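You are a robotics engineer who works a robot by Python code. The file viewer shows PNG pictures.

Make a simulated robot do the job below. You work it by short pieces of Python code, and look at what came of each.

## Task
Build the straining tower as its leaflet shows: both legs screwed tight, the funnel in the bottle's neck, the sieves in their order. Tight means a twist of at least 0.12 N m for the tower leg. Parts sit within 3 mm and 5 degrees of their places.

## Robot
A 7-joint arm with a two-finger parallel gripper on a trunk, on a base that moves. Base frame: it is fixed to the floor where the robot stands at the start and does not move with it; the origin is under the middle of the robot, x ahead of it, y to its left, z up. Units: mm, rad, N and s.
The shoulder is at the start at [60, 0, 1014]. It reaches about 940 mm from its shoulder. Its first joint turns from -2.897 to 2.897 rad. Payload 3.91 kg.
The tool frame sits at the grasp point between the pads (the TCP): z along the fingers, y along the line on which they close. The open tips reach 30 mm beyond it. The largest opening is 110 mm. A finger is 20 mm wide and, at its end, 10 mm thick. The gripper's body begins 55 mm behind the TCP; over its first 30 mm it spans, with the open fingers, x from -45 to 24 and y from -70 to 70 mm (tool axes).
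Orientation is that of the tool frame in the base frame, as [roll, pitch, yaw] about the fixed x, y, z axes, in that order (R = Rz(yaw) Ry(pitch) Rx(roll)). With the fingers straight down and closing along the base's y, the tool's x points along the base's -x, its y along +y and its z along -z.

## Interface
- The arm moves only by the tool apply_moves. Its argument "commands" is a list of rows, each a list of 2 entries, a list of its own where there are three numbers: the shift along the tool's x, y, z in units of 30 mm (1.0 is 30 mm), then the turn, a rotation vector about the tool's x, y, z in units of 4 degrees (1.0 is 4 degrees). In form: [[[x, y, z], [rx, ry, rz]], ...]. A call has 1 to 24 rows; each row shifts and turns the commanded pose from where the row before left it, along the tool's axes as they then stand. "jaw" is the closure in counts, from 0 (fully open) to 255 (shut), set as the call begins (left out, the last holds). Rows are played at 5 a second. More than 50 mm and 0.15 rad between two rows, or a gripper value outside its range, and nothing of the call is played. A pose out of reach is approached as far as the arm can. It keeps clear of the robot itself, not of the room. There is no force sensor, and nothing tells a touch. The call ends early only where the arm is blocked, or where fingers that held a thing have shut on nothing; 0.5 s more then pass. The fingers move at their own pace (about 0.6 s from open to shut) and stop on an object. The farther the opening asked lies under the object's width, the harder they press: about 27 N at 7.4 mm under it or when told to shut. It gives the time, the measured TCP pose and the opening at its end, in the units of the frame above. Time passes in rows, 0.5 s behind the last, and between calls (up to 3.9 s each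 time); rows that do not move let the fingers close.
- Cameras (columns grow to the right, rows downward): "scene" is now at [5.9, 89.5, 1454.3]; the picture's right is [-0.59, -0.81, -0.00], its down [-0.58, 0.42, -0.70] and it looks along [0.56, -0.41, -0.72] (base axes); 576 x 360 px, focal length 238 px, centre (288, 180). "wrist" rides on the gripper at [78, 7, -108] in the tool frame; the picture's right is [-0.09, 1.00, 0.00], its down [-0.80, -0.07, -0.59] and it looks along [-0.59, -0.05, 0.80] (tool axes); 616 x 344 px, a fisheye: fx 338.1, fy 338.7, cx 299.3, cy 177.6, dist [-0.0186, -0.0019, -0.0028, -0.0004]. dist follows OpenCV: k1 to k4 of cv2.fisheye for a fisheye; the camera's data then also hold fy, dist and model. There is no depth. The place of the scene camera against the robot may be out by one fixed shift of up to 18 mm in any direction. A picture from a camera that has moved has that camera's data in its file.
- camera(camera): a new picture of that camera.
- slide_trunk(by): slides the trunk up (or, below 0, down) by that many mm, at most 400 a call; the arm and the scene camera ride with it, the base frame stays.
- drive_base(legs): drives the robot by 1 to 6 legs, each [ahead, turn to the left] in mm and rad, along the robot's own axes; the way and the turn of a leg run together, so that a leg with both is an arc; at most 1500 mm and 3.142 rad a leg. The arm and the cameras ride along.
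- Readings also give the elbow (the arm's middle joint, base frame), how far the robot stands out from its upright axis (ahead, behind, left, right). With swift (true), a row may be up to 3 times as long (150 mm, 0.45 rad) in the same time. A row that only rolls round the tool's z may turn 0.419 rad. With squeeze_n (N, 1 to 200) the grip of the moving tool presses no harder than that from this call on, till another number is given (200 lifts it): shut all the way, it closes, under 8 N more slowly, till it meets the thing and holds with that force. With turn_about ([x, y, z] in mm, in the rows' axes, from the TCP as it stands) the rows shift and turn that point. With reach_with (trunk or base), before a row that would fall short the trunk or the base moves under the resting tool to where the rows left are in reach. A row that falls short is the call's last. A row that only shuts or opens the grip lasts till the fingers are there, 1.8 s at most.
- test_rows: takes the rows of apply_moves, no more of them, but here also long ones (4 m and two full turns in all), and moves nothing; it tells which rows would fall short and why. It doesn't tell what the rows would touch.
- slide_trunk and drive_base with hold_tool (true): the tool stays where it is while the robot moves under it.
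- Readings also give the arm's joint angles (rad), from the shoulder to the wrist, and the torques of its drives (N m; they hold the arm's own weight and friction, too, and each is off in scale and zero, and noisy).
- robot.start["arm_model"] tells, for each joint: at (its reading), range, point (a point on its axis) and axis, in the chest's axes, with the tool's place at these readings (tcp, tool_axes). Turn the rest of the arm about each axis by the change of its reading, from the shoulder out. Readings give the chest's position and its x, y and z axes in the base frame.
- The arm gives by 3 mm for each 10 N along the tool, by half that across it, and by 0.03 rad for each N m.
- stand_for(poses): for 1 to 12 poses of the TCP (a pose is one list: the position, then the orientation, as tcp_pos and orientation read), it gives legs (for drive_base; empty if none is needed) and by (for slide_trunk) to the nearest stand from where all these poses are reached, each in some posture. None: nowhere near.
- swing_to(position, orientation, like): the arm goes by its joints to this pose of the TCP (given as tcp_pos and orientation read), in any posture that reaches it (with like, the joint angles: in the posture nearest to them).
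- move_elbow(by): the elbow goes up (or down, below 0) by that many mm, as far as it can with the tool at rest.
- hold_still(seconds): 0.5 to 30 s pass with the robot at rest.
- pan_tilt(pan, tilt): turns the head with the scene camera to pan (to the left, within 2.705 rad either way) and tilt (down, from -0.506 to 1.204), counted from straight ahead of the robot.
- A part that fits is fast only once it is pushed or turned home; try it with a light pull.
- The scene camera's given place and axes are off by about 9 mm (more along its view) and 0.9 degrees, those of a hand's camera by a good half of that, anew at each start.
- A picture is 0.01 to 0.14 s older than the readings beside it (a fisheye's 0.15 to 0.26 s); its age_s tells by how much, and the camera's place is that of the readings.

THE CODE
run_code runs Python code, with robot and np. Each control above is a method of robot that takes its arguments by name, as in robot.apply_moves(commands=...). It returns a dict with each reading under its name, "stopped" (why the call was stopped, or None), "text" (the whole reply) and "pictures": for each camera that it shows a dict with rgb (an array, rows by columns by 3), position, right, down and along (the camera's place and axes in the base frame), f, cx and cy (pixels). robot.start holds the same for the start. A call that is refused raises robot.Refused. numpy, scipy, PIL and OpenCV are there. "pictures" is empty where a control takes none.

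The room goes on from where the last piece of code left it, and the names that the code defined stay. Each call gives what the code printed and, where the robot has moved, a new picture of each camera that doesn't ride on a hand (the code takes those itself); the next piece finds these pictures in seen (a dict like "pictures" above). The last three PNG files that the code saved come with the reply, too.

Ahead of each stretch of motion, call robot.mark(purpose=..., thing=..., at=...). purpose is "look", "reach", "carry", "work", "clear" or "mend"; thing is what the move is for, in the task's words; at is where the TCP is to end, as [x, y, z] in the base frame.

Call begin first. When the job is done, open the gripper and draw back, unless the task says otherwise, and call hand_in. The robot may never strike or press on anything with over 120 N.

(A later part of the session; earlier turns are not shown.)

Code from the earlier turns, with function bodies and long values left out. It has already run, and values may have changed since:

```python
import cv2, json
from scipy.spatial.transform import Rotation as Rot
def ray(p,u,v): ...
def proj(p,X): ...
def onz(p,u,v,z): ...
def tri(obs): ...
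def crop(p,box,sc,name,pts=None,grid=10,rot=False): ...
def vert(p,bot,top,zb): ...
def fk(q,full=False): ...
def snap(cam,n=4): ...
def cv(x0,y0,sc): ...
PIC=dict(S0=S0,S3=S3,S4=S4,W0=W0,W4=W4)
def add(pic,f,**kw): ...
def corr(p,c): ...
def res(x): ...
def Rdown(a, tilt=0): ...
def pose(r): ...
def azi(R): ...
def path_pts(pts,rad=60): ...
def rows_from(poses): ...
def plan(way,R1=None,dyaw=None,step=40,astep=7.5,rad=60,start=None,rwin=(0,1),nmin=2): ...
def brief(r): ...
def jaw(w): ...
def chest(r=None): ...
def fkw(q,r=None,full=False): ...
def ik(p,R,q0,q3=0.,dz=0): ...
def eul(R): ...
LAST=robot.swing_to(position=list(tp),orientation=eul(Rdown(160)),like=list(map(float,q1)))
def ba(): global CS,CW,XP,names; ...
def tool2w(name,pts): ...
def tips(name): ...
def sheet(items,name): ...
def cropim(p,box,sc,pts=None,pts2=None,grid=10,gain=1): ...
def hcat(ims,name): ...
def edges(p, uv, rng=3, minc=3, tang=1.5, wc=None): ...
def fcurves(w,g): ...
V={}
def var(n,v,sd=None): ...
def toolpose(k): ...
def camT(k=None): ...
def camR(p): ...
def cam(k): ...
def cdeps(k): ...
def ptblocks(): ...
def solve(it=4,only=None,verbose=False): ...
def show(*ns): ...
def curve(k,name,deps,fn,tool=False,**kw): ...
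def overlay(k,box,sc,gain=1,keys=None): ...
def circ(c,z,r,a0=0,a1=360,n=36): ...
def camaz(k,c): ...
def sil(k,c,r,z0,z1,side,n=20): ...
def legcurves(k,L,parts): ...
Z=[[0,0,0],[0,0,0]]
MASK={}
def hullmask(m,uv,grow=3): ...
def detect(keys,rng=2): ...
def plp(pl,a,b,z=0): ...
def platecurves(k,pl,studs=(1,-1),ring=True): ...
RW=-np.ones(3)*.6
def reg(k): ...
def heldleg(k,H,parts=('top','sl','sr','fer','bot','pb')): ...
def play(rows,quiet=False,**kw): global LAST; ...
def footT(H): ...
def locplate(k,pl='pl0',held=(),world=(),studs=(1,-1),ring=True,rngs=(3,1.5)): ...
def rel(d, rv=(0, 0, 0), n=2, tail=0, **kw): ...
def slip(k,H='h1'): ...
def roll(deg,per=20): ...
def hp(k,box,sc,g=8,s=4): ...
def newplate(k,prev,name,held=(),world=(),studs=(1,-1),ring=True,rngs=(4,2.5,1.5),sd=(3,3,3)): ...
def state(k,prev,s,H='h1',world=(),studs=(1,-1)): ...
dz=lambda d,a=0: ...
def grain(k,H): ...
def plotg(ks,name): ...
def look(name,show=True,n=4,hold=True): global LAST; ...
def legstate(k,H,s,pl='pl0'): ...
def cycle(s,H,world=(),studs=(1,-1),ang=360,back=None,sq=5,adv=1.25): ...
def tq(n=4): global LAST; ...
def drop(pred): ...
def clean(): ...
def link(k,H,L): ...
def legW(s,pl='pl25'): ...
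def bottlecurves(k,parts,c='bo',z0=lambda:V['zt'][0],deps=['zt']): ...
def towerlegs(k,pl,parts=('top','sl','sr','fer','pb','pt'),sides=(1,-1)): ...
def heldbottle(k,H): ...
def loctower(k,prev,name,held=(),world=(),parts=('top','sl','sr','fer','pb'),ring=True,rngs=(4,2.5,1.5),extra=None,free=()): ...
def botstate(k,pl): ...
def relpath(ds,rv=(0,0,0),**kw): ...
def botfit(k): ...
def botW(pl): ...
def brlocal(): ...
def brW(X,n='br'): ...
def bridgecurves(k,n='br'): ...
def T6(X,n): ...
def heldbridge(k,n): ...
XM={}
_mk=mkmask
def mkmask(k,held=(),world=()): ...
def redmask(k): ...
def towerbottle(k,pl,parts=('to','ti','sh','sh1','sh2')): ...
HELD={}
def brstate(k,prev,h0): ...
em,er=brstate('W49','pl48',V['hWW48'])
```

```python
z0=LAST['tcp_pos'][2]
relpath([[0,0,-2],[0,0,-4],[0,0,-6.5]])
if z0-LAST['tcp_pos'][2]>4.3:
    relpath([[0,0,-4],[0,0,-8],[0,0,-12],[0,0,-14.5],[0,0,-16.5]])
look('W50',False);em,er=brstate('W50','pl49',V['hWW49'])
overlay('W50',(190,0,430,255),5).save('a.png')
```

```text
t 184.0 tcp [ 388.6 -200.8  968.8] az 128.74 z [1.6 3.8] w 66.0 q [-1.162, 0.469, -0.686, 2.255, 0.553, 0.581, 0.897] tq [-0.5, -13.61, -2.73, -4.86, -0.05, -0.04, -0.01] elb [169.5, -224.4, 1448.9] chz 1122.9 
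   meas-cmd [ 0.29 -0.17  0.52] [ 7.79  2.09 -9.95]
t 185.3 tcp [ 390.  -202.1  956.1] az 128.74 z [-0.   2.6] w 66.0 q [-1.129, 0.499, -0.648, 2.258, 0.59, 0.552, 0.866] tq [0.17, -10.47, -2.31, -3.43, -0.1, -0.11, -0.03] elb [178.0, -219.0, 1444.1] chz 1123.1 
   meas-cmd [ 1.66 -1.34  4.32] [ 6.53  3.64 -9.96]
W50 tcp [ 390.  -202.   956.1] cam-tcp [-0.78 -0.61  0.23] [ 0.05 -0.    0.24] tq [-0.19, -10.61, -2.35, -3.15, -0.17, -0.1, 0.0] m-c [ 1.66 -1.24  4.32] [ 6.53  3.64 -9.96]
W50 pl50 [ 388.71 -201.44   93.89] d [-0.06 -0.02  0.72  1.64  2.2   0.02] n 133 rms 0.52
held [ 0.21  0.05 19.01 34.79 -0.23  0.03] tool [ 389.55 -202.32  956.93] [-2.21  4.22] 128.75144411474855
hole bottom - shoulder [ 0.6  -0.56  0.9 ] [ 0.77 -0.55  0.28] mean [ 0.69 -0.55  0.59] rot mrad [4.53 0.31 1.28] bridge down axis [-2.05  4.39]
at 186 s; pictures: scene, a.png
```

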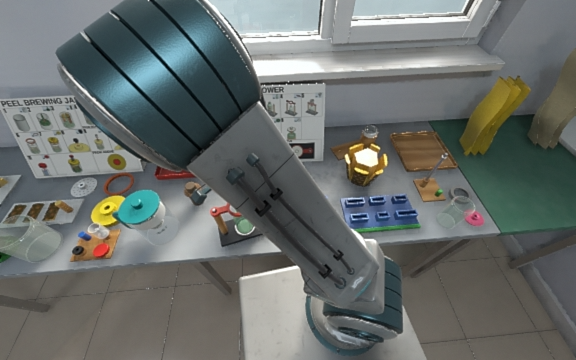

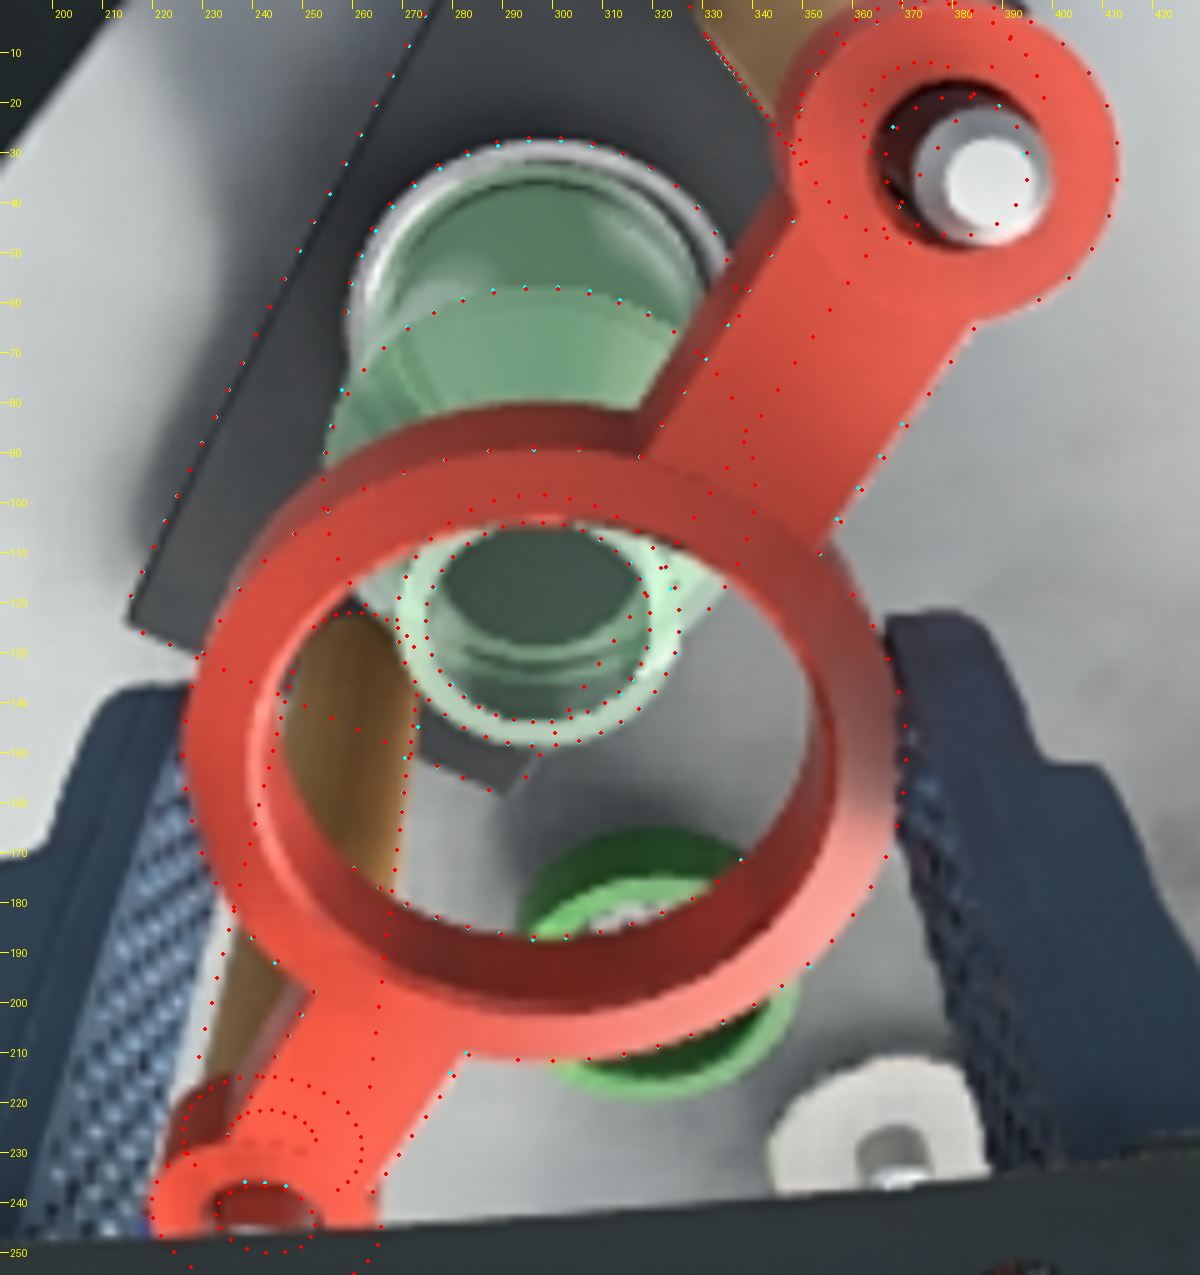

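```python
clean()
robot.mark(purpose="clear",thing="red bridge of the tower",at=[389,-201,1005])
play(dz(-2.5),quiet=True)
p0,R0w=toolpose('W50')
play([Z]+plan([p0+[0,0,48]],dyaw=12,step=20,start=(p0,R0w),rwin=(.4,1)),jaw=jaw(80))
look('W51',False)
F=V['Pfun'];print(F)
robot.mark(purpose="reach",thing="funnel",at=[float(F[0]),float(F[1]),885])
play(plan([[420,-270,1025],[F[0]-15,F[1]+25,995],[F[0],F[1],935]],Rdown(170),step=45,rad=60,rwin=(0,.8)))
look('W52')
cropim(PIC['W51'],(150,0,450,230),5).save('a.png')
```

```text
t 187.8 tcp [ 387.1 -201.8 1004.5] az 141.00 z [ 4.9 -1.9] w 79.9 q [-1.199, 0.379, -0.71, 2.238, 0.401, 0.649, 0.826] tq [0.13, -12.48, -2.41, -5.55, -0.08, 0.09, -0.02] elb [151.3, -249.0, 1466.1] chz 1122.9 
   meas-cmd [-0.95 -1.45  2.22] [ 2.62 -2.09 -5.38]
W51 tcp [ 387.1 -201.6 1004.3] cam-tcp [-0.16 -0.41 -1.2 ] [ 1.46  0.28 -1.  ] tq [-0.13, -11.68, -2.11, -5.67, -0.02, 0.05, -0.02] m-c [-0.95 -1.25  2.02] [ 0.92 -0.72 -6.39]
[ 648.95 -771.85  867.1 ]
t 192.1 tcp [ 648.8 -773.   933.2] az 169.65 z [-3.5  3.3] w 79.9 q [0.351, 1.211, -0.48, 0.784, 0.48, 1.232, -0.579] tq [-0.34, -25.94, -2.78, -7.31, 0.03, -0.01, -0.02] elb [392.8, -552.7, 1225.0] chz 1122.3 
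   meas-cmd [-4.69 -4.01 -0.12] [  4.17   2.77 -12.46]
W52 tcp [ 648.9 -772.5  933.2] cam-tcp [-1.89 -0.03  0.67] [ 2.71  0.07 -0.12] tq [-0.39, -26.7, -3.11, -7.2, -0.05, -0.04, -0.03] m-c [-4.59 -3.51 -0.12] [  3.82   0.8  -12.46]
at 193 s; pictures: scene, W52.png, a.png
```

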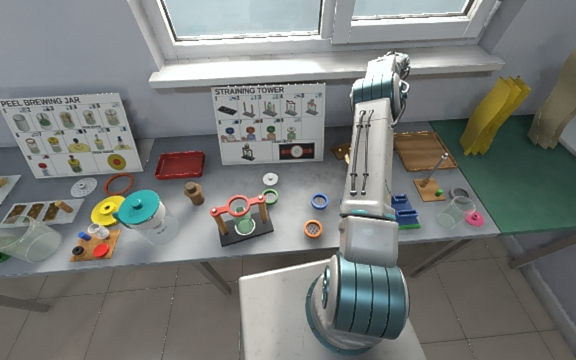

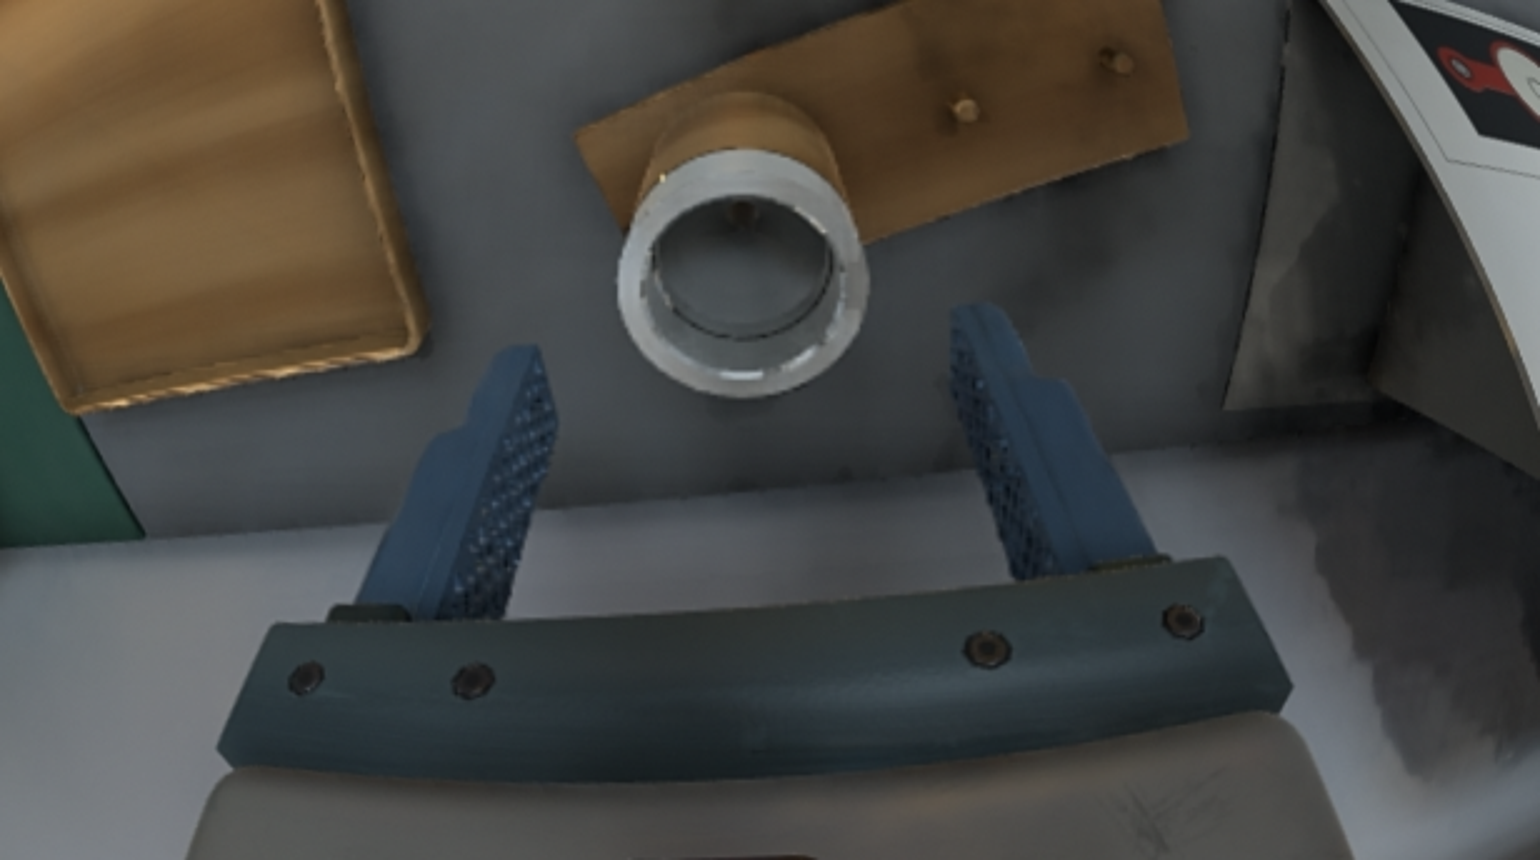

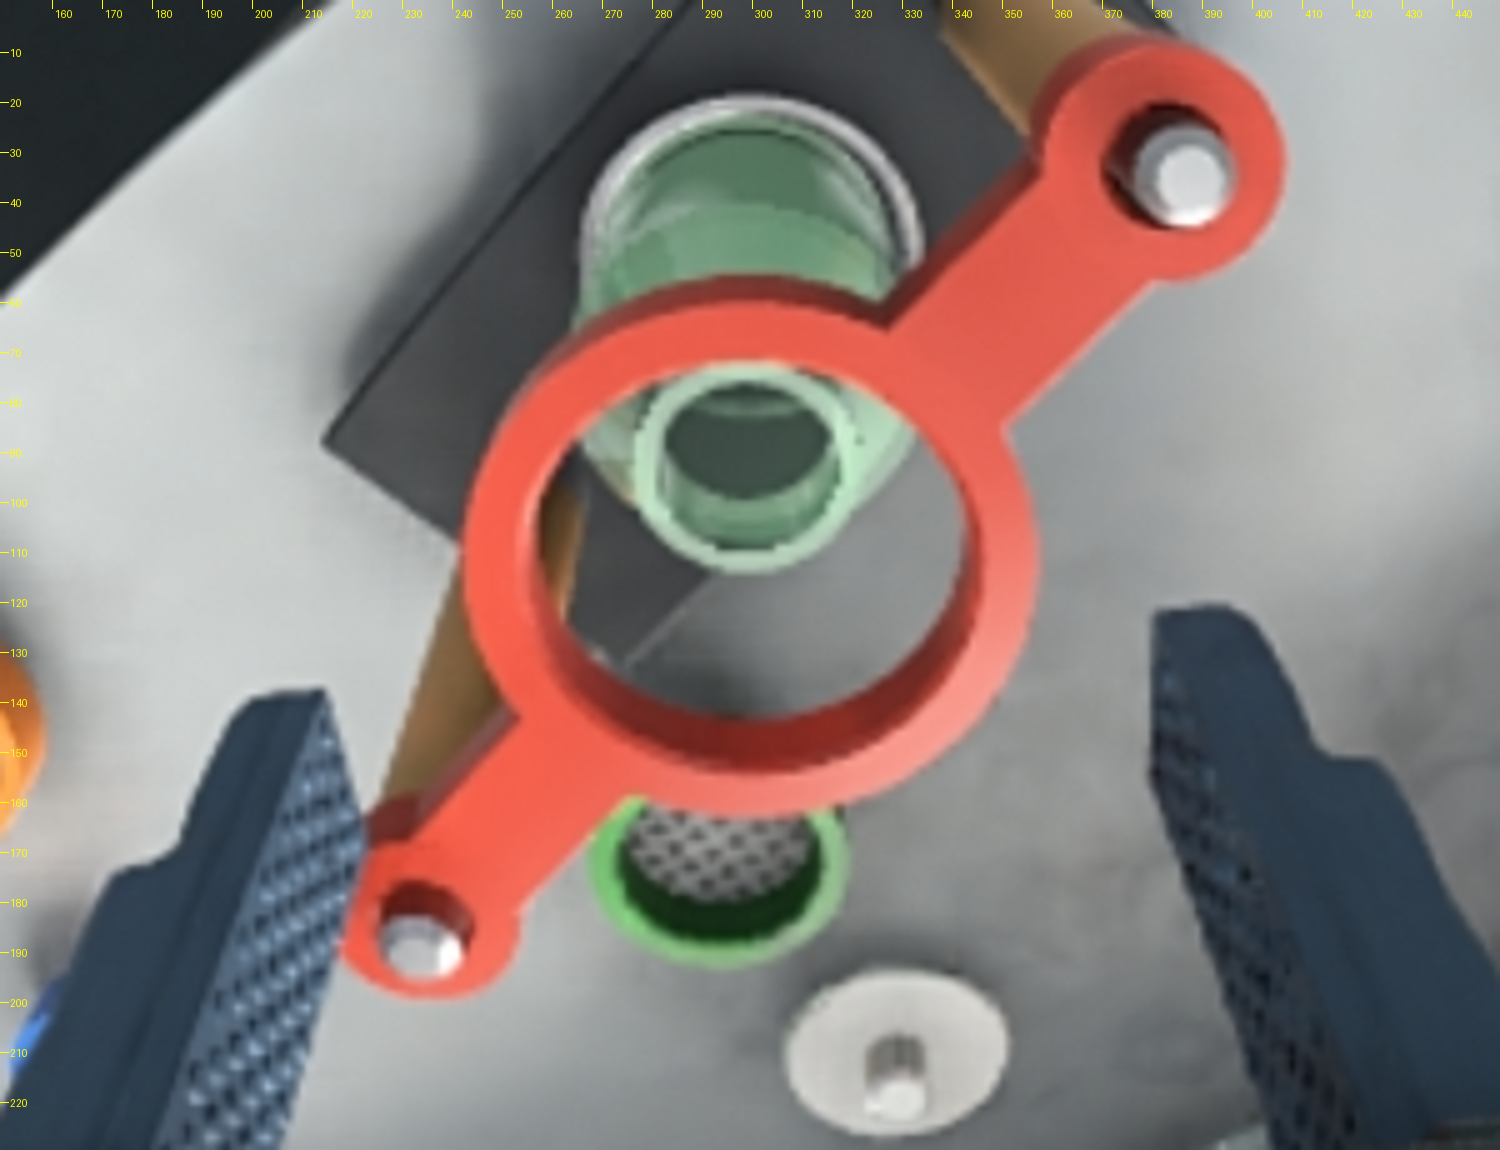

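```python
var('fu',V['Pfun'],10);var('fud',[29.5,21.5,16,16],[3,3,5,5]) # Ro, Ri, collar height, inner depth
def funcurves(k,parts,c='fu'):
    a,_=camaz(k,V[c]);D=lambda i:V['fud'][i]
    F=dict(to=lambda:circ(V[c],V[c][2],D(0),a+75,a+285,30),cb=lambda:circ(V[c],V[c][2]-D(2),D(0),a-55,a+55,16),
           ti=lambda:circ(V[c],V[c][2],D(1),a-40,a+40,10),ib=lambda:circ(V[c],V[c][2]-D(3),D(1),a+130,a+230,12))
    for n in parts: curve(k,(c,n),[c,'fud'],F[n],minc=2)
    return [(k,(c,n)) for n in parts]
add('W52',cv(0,0,2.5),rack1=(1191,140),rack3=(574,133));ptblocks();mkmask('W52');mkmask('W6');mkmask('W7')
ks=funcurves('W52',['to','cb','ti'])+funcurves('W5',['to','cb','ti'])+funcurves('W6',['to','cb'])+funcurves('W26',['to','cb'])+funcurves('W7',['cb','ti'])
for rng in(4,2.5,1.5): detect(ks,rng);solve(2,verbose=rng<2)
show('fu','fud','dW52','cw')
hcat([overlay('W52',(235,30,360,170),6,1.3),overlay('W5',(215,160,290,230),6,1.3),overlay('W26',(160,145,280,255),4,1.3)],'a.png')
hcat([cropim(PIC['W6'],(490,95,600,260),7,grid=0,gain=1.3).rotate(180),cropim(PIC['W37'],(0,160,70,250),10,grid=0,gain=1.2).rotate(180)],'b.png')
```

```text
[(('pt', 'W10', 'c4'), 2.1), (('W4', ('stt', -1)), 2.6), (('W46', ('br', ('hole', -1))), 2.0), (('W48', ('plL', -1)), 2.6), (('W48', ('TL', -1, 'sl')), 2.0)]
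fu [ 650.52 -773.83  866.39] +- [0.55 0.6  0.84]
fud [29.91 24.33 18.25 16.  ] +- [0.16 0.19 0.4  5.  ]
dW52 [ 0.75  0.02  0.56 -0.35 -0.45  0.79] +- [0.45 0.55 0.6  1.85 1.85 2.33]
cw [ 1.21 -3.51 -9.32  1.02 -6.28 14.62] +- [0.12 0.14 0.45 0.71 0.68 0.57]
at 193 s; pictures: a.png, b.png
```

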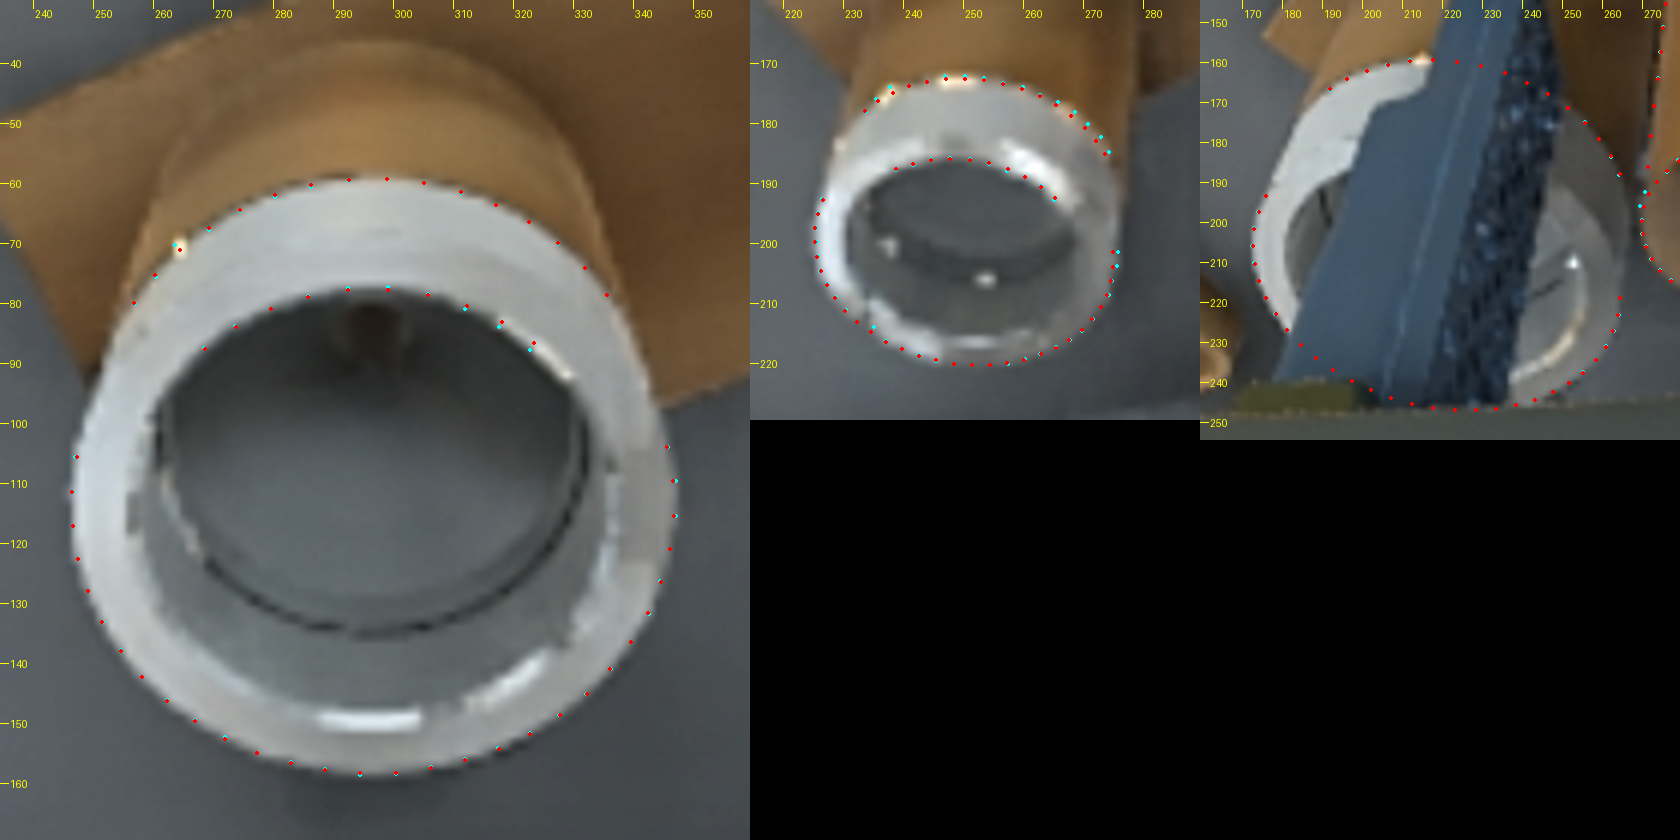

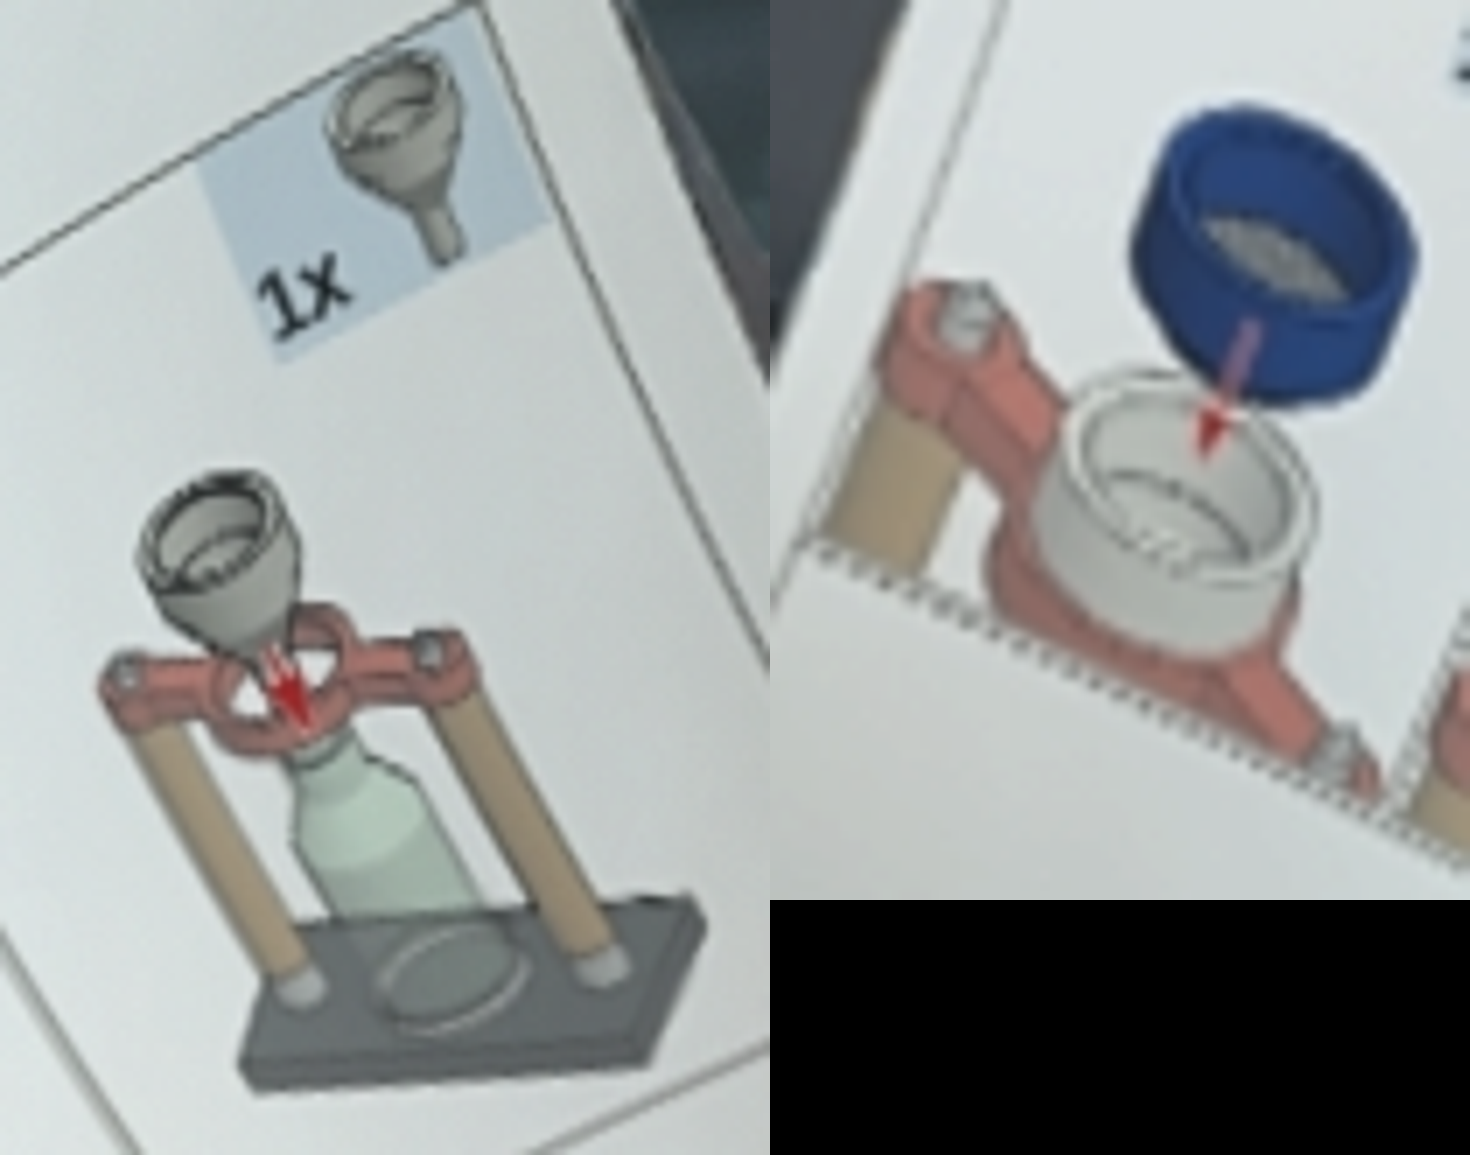

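```python
tp=V['fu']+[0,0,15.8]
play(plan([tp+[0,0,25],tp],Rdown(170),step=16,start=toolpose('W52'),rwin=(0,.5)))
look('W53',False);mkmask('W53');ks=funcurves('W53',['to','cb','ti'])
for rng in(5,2.5,1.5): detect(ks,rng);solve(3,only=['dW53'])
show('dW53');p_,R_=toolpose('W53');print(p_,R_[:,2]*1000,(V['fu']-p_)@R_,V['fu']-p_)
overlay('W53',(180,40,420,230),5,1.3).save('a.png')
```

```text
t 194.1 tcp [ 650.6 -772.6  882.9] az 170.11 z [ 3.3 -4.2] w 79.9 q [0.356, 1.286, -0.459, 0.778, 0.483, 1.148, -0.586] tq [-0.29, -27.05, -2.91, -7.02, -0.05, -0.06, -0.06] elb [396.8, -553.7, 1199.2] chz 1122.3 
   meas-cmd [-4.75 -2.05  1.48] [ 0.61 -2.95 -9.78]
W53 tcp [ 650.7 -772.7  882.8] cam-tcp [-0.53 -0.46 -1.07] [-0.55  0.3  -0.25] tq [0.02, -26.3, -2.85, -7.48, -0.05, 0.01, -0.01] m-c [-4.65 -2.15  1.38] [ 0.61 -2.95 -9.78]
dW53 [ 0.42 -0.32 -0.53 -0.17  0.4   0.05] +- [0.16 0.11 0.29 1.96 1.9  3.  ]
[ 650.86 -773.25  881.74] [   2.78   -4.67 -999.99] [ 0.28 -0.56 15.35] [ -0.33  -0.57 -15.35]
at 195 s; pictures: scene, a.png
```

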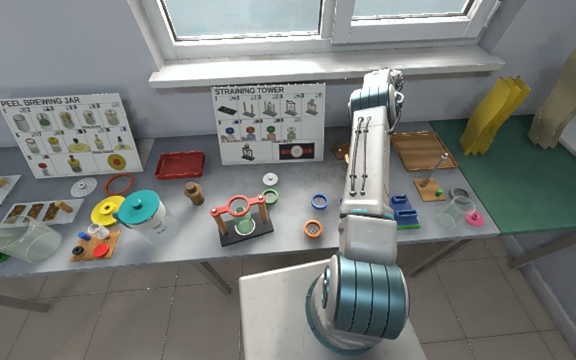

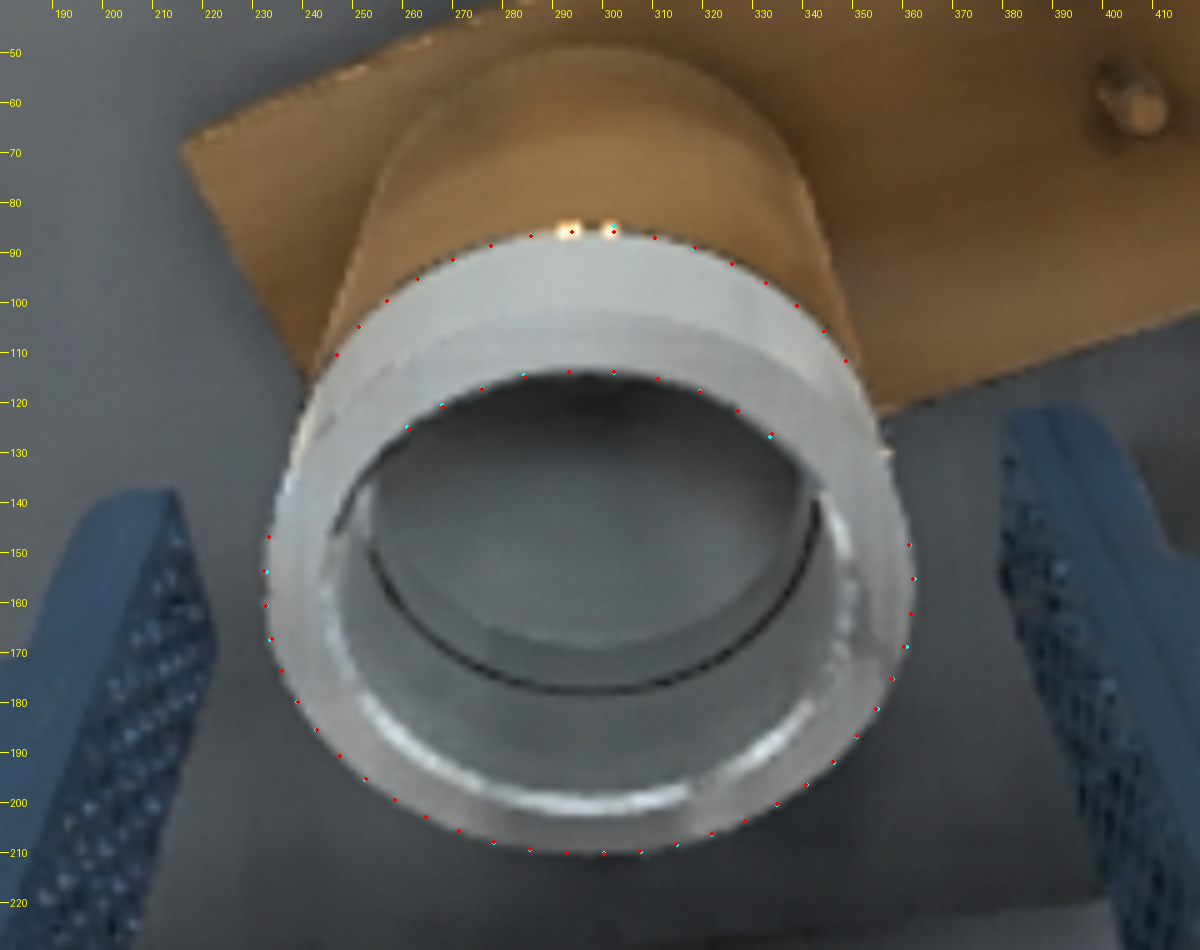

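```python
rel([-.3,-.5,0.2],n=1,tail=3,jaw=255,squeeze_n=22)
look('W54',False)
if 56<LAST['width']<61:
    C=V['pl44'];robot.mark(purpose="carry",thing="funnel",at=[float(C[0]),float(C[1]),972])
    st=toolpose('W54')
    rows=plan([st[0]+[0,0,14]],step=5,start=st)
    st2=(st[0]+[0,0,14],st[1])
    rows+=plan([st[0]+[0,0,128],[540,-560,1075],[C[0],C[1],1085],[C[0],C[1],1012]],Rdown(184),step=42,rad=48,start=st2,rwin=(.12,.8));print(len(rows))
    t=robot.test_rows(commands=rows[:24]);print(t['text'])
    if 'every row' in t['text']:
        play(rows[:5]);play(rows[5:]);look('W55')
```

```text
t 196.3 tcp [ 650.9 -773.8  881.6] az 170.11 z [ 1.4 -3.9] w 58.8 q [0.36, 1.292, -0.459, 0.77, 0.483, 1.152, -0.585] tq [-0.21, -26.52, -2.71, -7.09, -0.02, 0.05, -0.01] elb [396.2, -556.8, 1197.3] chz 1122.3 
   meas-cmd [-4.16 -2.75 -0.02] [ 0.95 -0.98 -9.78]
W54 tcp [ 650.9 -773.7  881.6] cam-tcp [-0.88 -0.22 -0.05] [ 0.61 -1.06  0.72] tq [-0.05, -26.48, -2.8, -7.14, -0.03, 0.05, -0.02] m-c [-4.16 -2.65 -0.02] [ 0.95 -0.98 -9.78]
26
every row is in reach
t 198.1 tcp [ 650.3 -773.4  894.9] az 170.11 z [ 3.3 -4.2] w 58.7 q [0.344, 1.271, -0.497, 0.782, 0.515, 1.173, -0.599] tq [-0.03, -26.89, -3.22, -7.71, -0.15, 0.11, 0.03] elb [396.1, -550.4, 1204.6] chz 1122.4 
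   meas-cmd [-4.78 -2.36 -0.72] [ 0.61 -2.95 -9.78]
t 202.7 tcp [ 389.3 -200.2 1012.8] az -176.18 z [1.  0.7] w 58.7 q [-0.93, 0.307, -0.393, 2.224, 0.194, 0.642, 0.274] tq [0.04, -12.97, -1.12, -6.02, -0.01, 0.08, -0.05] elb [165.7, -285.6, 1474.4] chz 1122.4 
   meas-cmd [0.35 0.04 1.08] [  1.92  -2.46 -12.64]
W55 tcp [ 389.2 -200.  1012.7] cam-tcp [0.31 0.94 0.28] [ 0.21 -0.12  2.1 ] tq [-0.11, -12.73, -1.36, -5.97, -0.09, 0.01, 0.0] m-c [0.25 0.24 0.98] [  1.92  -2.46 -12.64]
at 203 s; pictures: scene, W55.png
```

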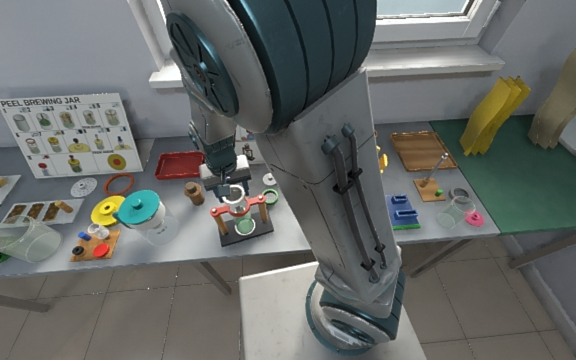

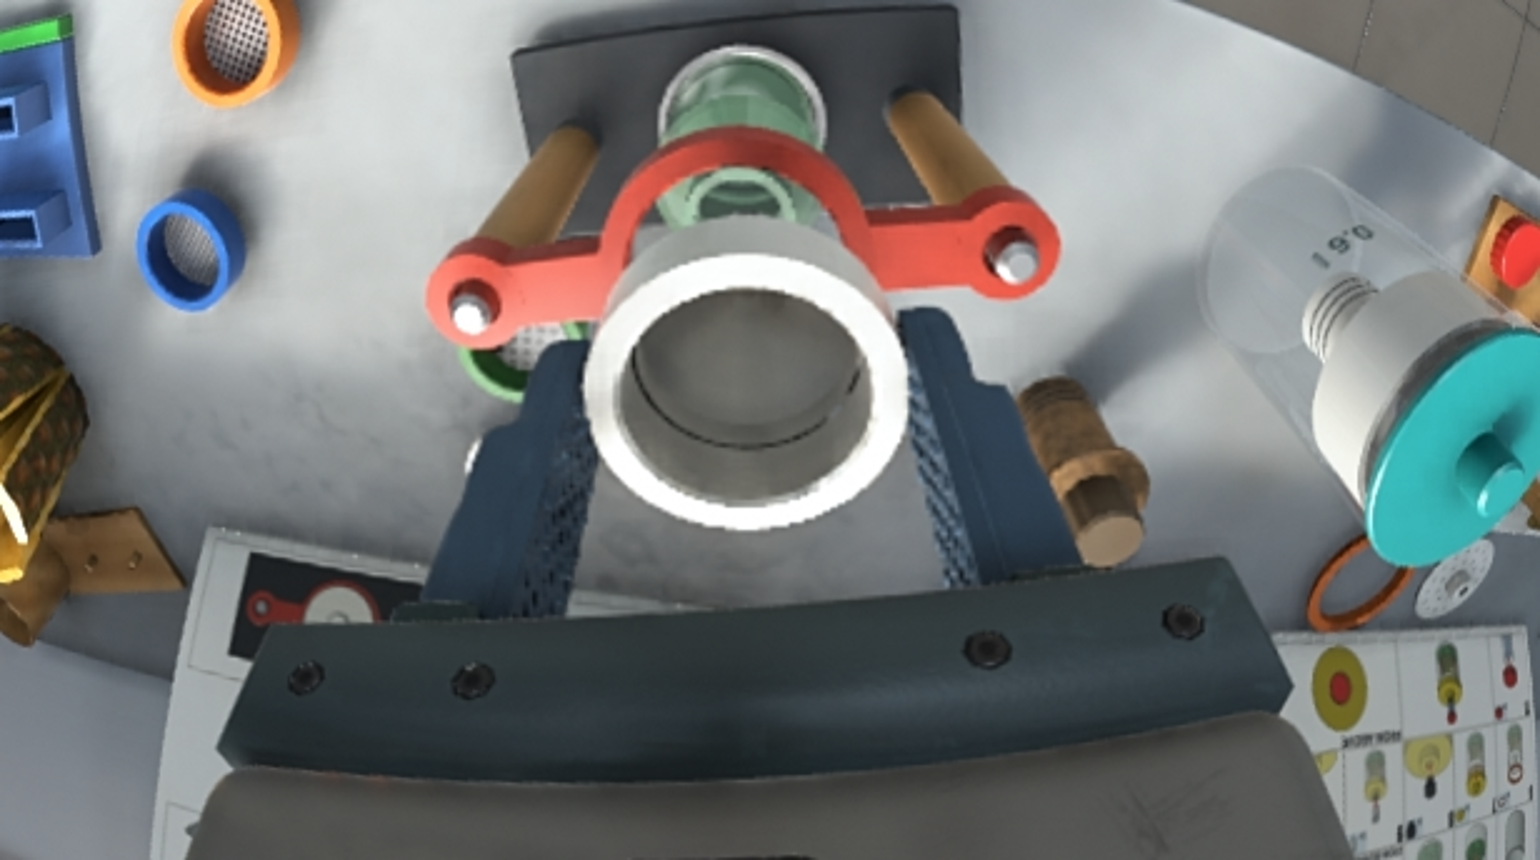

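```python
var('brofs',[0,0,0,0],[.6,.6,1,.4])
def brT(X,pl):
    b=V['brofs'];t=np.radians(V[pl][2]+b[3]);return np.atleast_2d(X)@np.array([[np.cos(t),np.sin(t),0],[-np.sin(t),np.cos(t),0],[0,0,1]])+plp(pl,0,0,V['legdim'][2]+12)+b[:3]
def towerbridge(k,pl,held=(),world=(),skip=()):
    m=MASK.get(k);_mk(k,held,world);m0=MASK[k];MASK[k]=m;keys=[]
    for q in brlocal():
        if q=='ri' or q[0]=='hole' or q[0] in skip: continue
        curve(k,('tbr',q),[pl,'brofs','brd','zt','pld','legdim'],lambda q=q:brT(brlocal()[q],pl),tang=1,mask=m0);keys.append((k,('tbr',q)))
    for s in(1,-1):
        S=lambda s=s:plp(pl,s*V['std'][0],0,V['legdim'][2]);a,_=camaz(k,S())
        curve(k,('tpin',s),[pl,'zt','pld','std','legdim','pin'],lambda S=S,a=a:circ(S(),S()[2]+V['pin'][0],V['legdim'][4],a-110,a+110,14),tang=1,mask=m0);keys.append((k,('tpin',s)))
    return keys
def cyl(z0,z1,r,c=(0,0)): return np.r_[circ(c,z0,r),circ(c,z1,r)]
def fulltower(k,prev,held=(),world=(),extra=None,free=()):
    XM[k]=redmask(k);pl='pl'+k[1:];HELD[k]=held
    def ex(k,n):
        C=plp(n,0,0);a,_=camaz(k,C);m=MASK[k];mkmask(k,held,world);m0=MASK[k];MASK[k]=m
        curve(k,('tb','ring'),[n,'rng','zt','pld'],lambda:circ(V[n],plp(n,0,0)[2]+V['rng'][2],V['rng'][0],a-85,a+85,20),wc=RW,mask=m0)
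        return [(k,('tb','ring'))]+towerbridge(k,n,held,world)+(extra(k,n) if extra else [])
    loctower(k,prev,pl,held,[botW(prev)]+list(world),parts=('sl','sr','fer'),ring=False,extra=ex,free=free,rngs=(5,3,2,1.5))
    return pl
def heldring(k,n,D,h0,parts=('to','ti','cb','tn')):
    # D(): Ro, Ri, height
    var(n,h0,[2,1,2,1e-3,8,8]);cc=lambda z,r,a0,a1,m:T6(circ([0,0],z,r,6+a0,6+a1,m),n)
    F=dict(to=lambda:cc(0,D()[0],105,255,24),ti=lambda:cc(0,D()[1],-45,45,12),cb=lambda:cc(D()[2],D()[0],-55,55,16),tn=lambda:cc(0,D()[0],-60,60,16))
    for q in parts: curve(k,(n,q),[n],F[q],tool=True,minc=2)
    ks=[(k,(n,q)) for q in parts]
    for rng in(3,1.5): detect(ks,rng);solve(3,only=[n])
    print(n,V[n]);return n
clean()
fulltower('W51','pl50',free=['brofs']);show('brofs')
funT=cyl(15,34,30.5)
fulltower('W55','pl51',[funT]);solve(2,verbose=True);show('brofs','cw','pl51','pl55','pin','legdim','fud')
for k in('W54','W55'): heldring(k,'hW'+k,lambda:V['fud'],[0,0,15.3,0,0,0])
def ringstate(k,H,h,target):
    p_,R_=toolpose(k);b=p_+R_@T6([0,0,h],H)[0];nz=R_@(T6([0,0,1],H)-T6([0,0,0],H))[0]*1000
    print('tool',p_,R_[:2,2]*1000,'seat face - target',b-target,'down axis',nz[:2]);return b-target,np.array([nz[1],-nz[0],0])
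em,er=ringstate('W55','hWW54',18.2,brT([0,0,0],'pl55')[0])
overlay('W55',(160,0,440,220),5).save('a.png')
```

```text
W51 pl51 [ 388.78 -201.75   93.95] d [ 0.04  0.    0.38 -1.45 -0.26  0.02] n 214 rms 0.61
brofs [-0.45 -0.41  0.57 -0.08] +- [0.15 0.15 0.35 0.1 ]
W55 pl55 [ 389.96 -201.65   93.88] d [-0.11 -0.01  0.03 -2.18  0.74  0.  ] n 240 rms 0.57
[(('pt', 'W10', 'c4'), 2.1), (('W4', ('stt', 1)), 1.5), (('W4', ('stt', -1)), 2.7), (('W46', ('br', ('hole', -1))), 2.1), (('W48', ('plL', -1)), 2.6), (('W48', ('TL', -1, 'sl')), 2.1), (('W51', ('plL', -1)), 2.6), (('W55', ('plL', -1)), 2.5)]
brofs [-0.39 -0.6   0.11  0.01] +- [0.18 0.13 0.44 0.07]
cw [ 1.24 -3.51 -9.31  1.   -6.49 14.56] +- [0.11 0.13 0.44 0.66 0.66 0.57]
pl51 [ 388.79 -201.66   93.88] +- [0.89 0.89 0.19]
pl55 [ 389.98 -201.53   93.81] +- [0.9  0.88 0.19]
pin [17.88  3.8  19.5 ] +- [0.22 1.   3.  ]
legdim [ 11.04  16.73 135.82  19.     5.52] +- [0.02 0.22 0.25 3.   0.03]
fud [29.88 24.39 18.3  16.  ] +- [0.15 0.15 0.36 5.  ]
hWW54 [ 0.73 -0.12 14.47  0.   -4.89  0.19]
hWW55 [ 0.9   0.03 13.88  0.    0.72  3.11]
tool [ 389.25 -199.55 1012.69] [ 0.63 -0.74] seat face - target [-1.06  2.47 42.44] down axis [0.11 4.12]
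at 203 s; pictures: a.png
```

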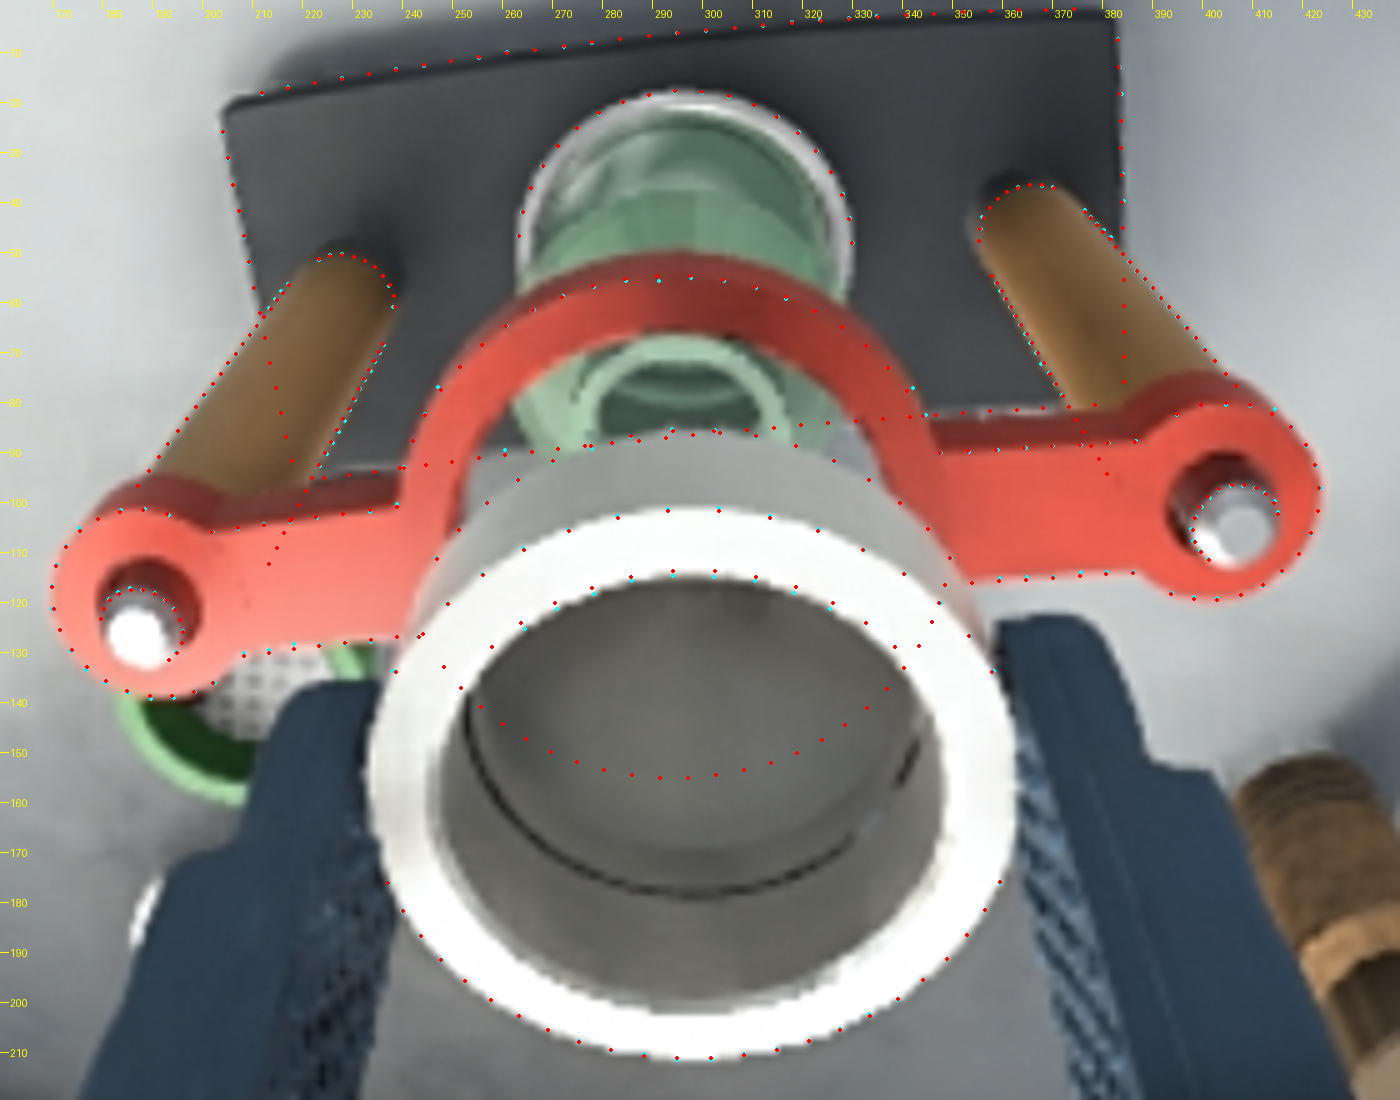

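```python
clean();var('hf',[.4,-.1,14.9,0,-3,0])
relpath([[.7,-2.3,-4],[.7,-2.3,-12],[.7,-2.3,-20],[.7,-2.3,-27],[.7,-2.3,-31]])
look('W56',False);fulltower('W56','pl55',[funT])
em,er=ringstate('W56','hf',18.2,brT([0,0,0],'pl56')[0])
overlay('W56',(160,0,440,220),5).save('a.png')
```

```text
t 204.5 tcp [ 390.8 -203.8  982. ] az -176.18 z [ 1.1 -1.5] w 58.7 q [-0.885, 0.375, -0.358, 2.246, 0.243, 0.557, 0.218] tq [0.42, -13.28, -1.1, -5.47, 0.05, -0.04, -0.06] elb [182.9, -272.0, 1462.7] chz 1122.4 
   meas-cmd [ 1.2  -1.21  1.28] [ -0.26  -2.62 -12.64]
W56 tcp [ 390.9 -203.8  982.3] cam-tcp [-1.82  1.38  0.29] [-0.74  1.11  2.64] tq [-0.09, -13.77, -1.42, -5.56, -0.06, 0.05, -0.01] m-c [ 1.3  -1.21  1.58] [  1.92  -2.46 -12.64]
W56 pl56 [ 389.32 -201.35   93.83] d [ 0.06 -0.02 -0.26 -0.73 -0.55 -0.02] n 253 rms 0.52
tool [ 390.05 -203.13  982.19] [ 0.95 -0.44] seat face - target [ 0.75 -1.27 11.51] down axis [0.75 2.55]
at 205 s; pictures: scene, a.png
```

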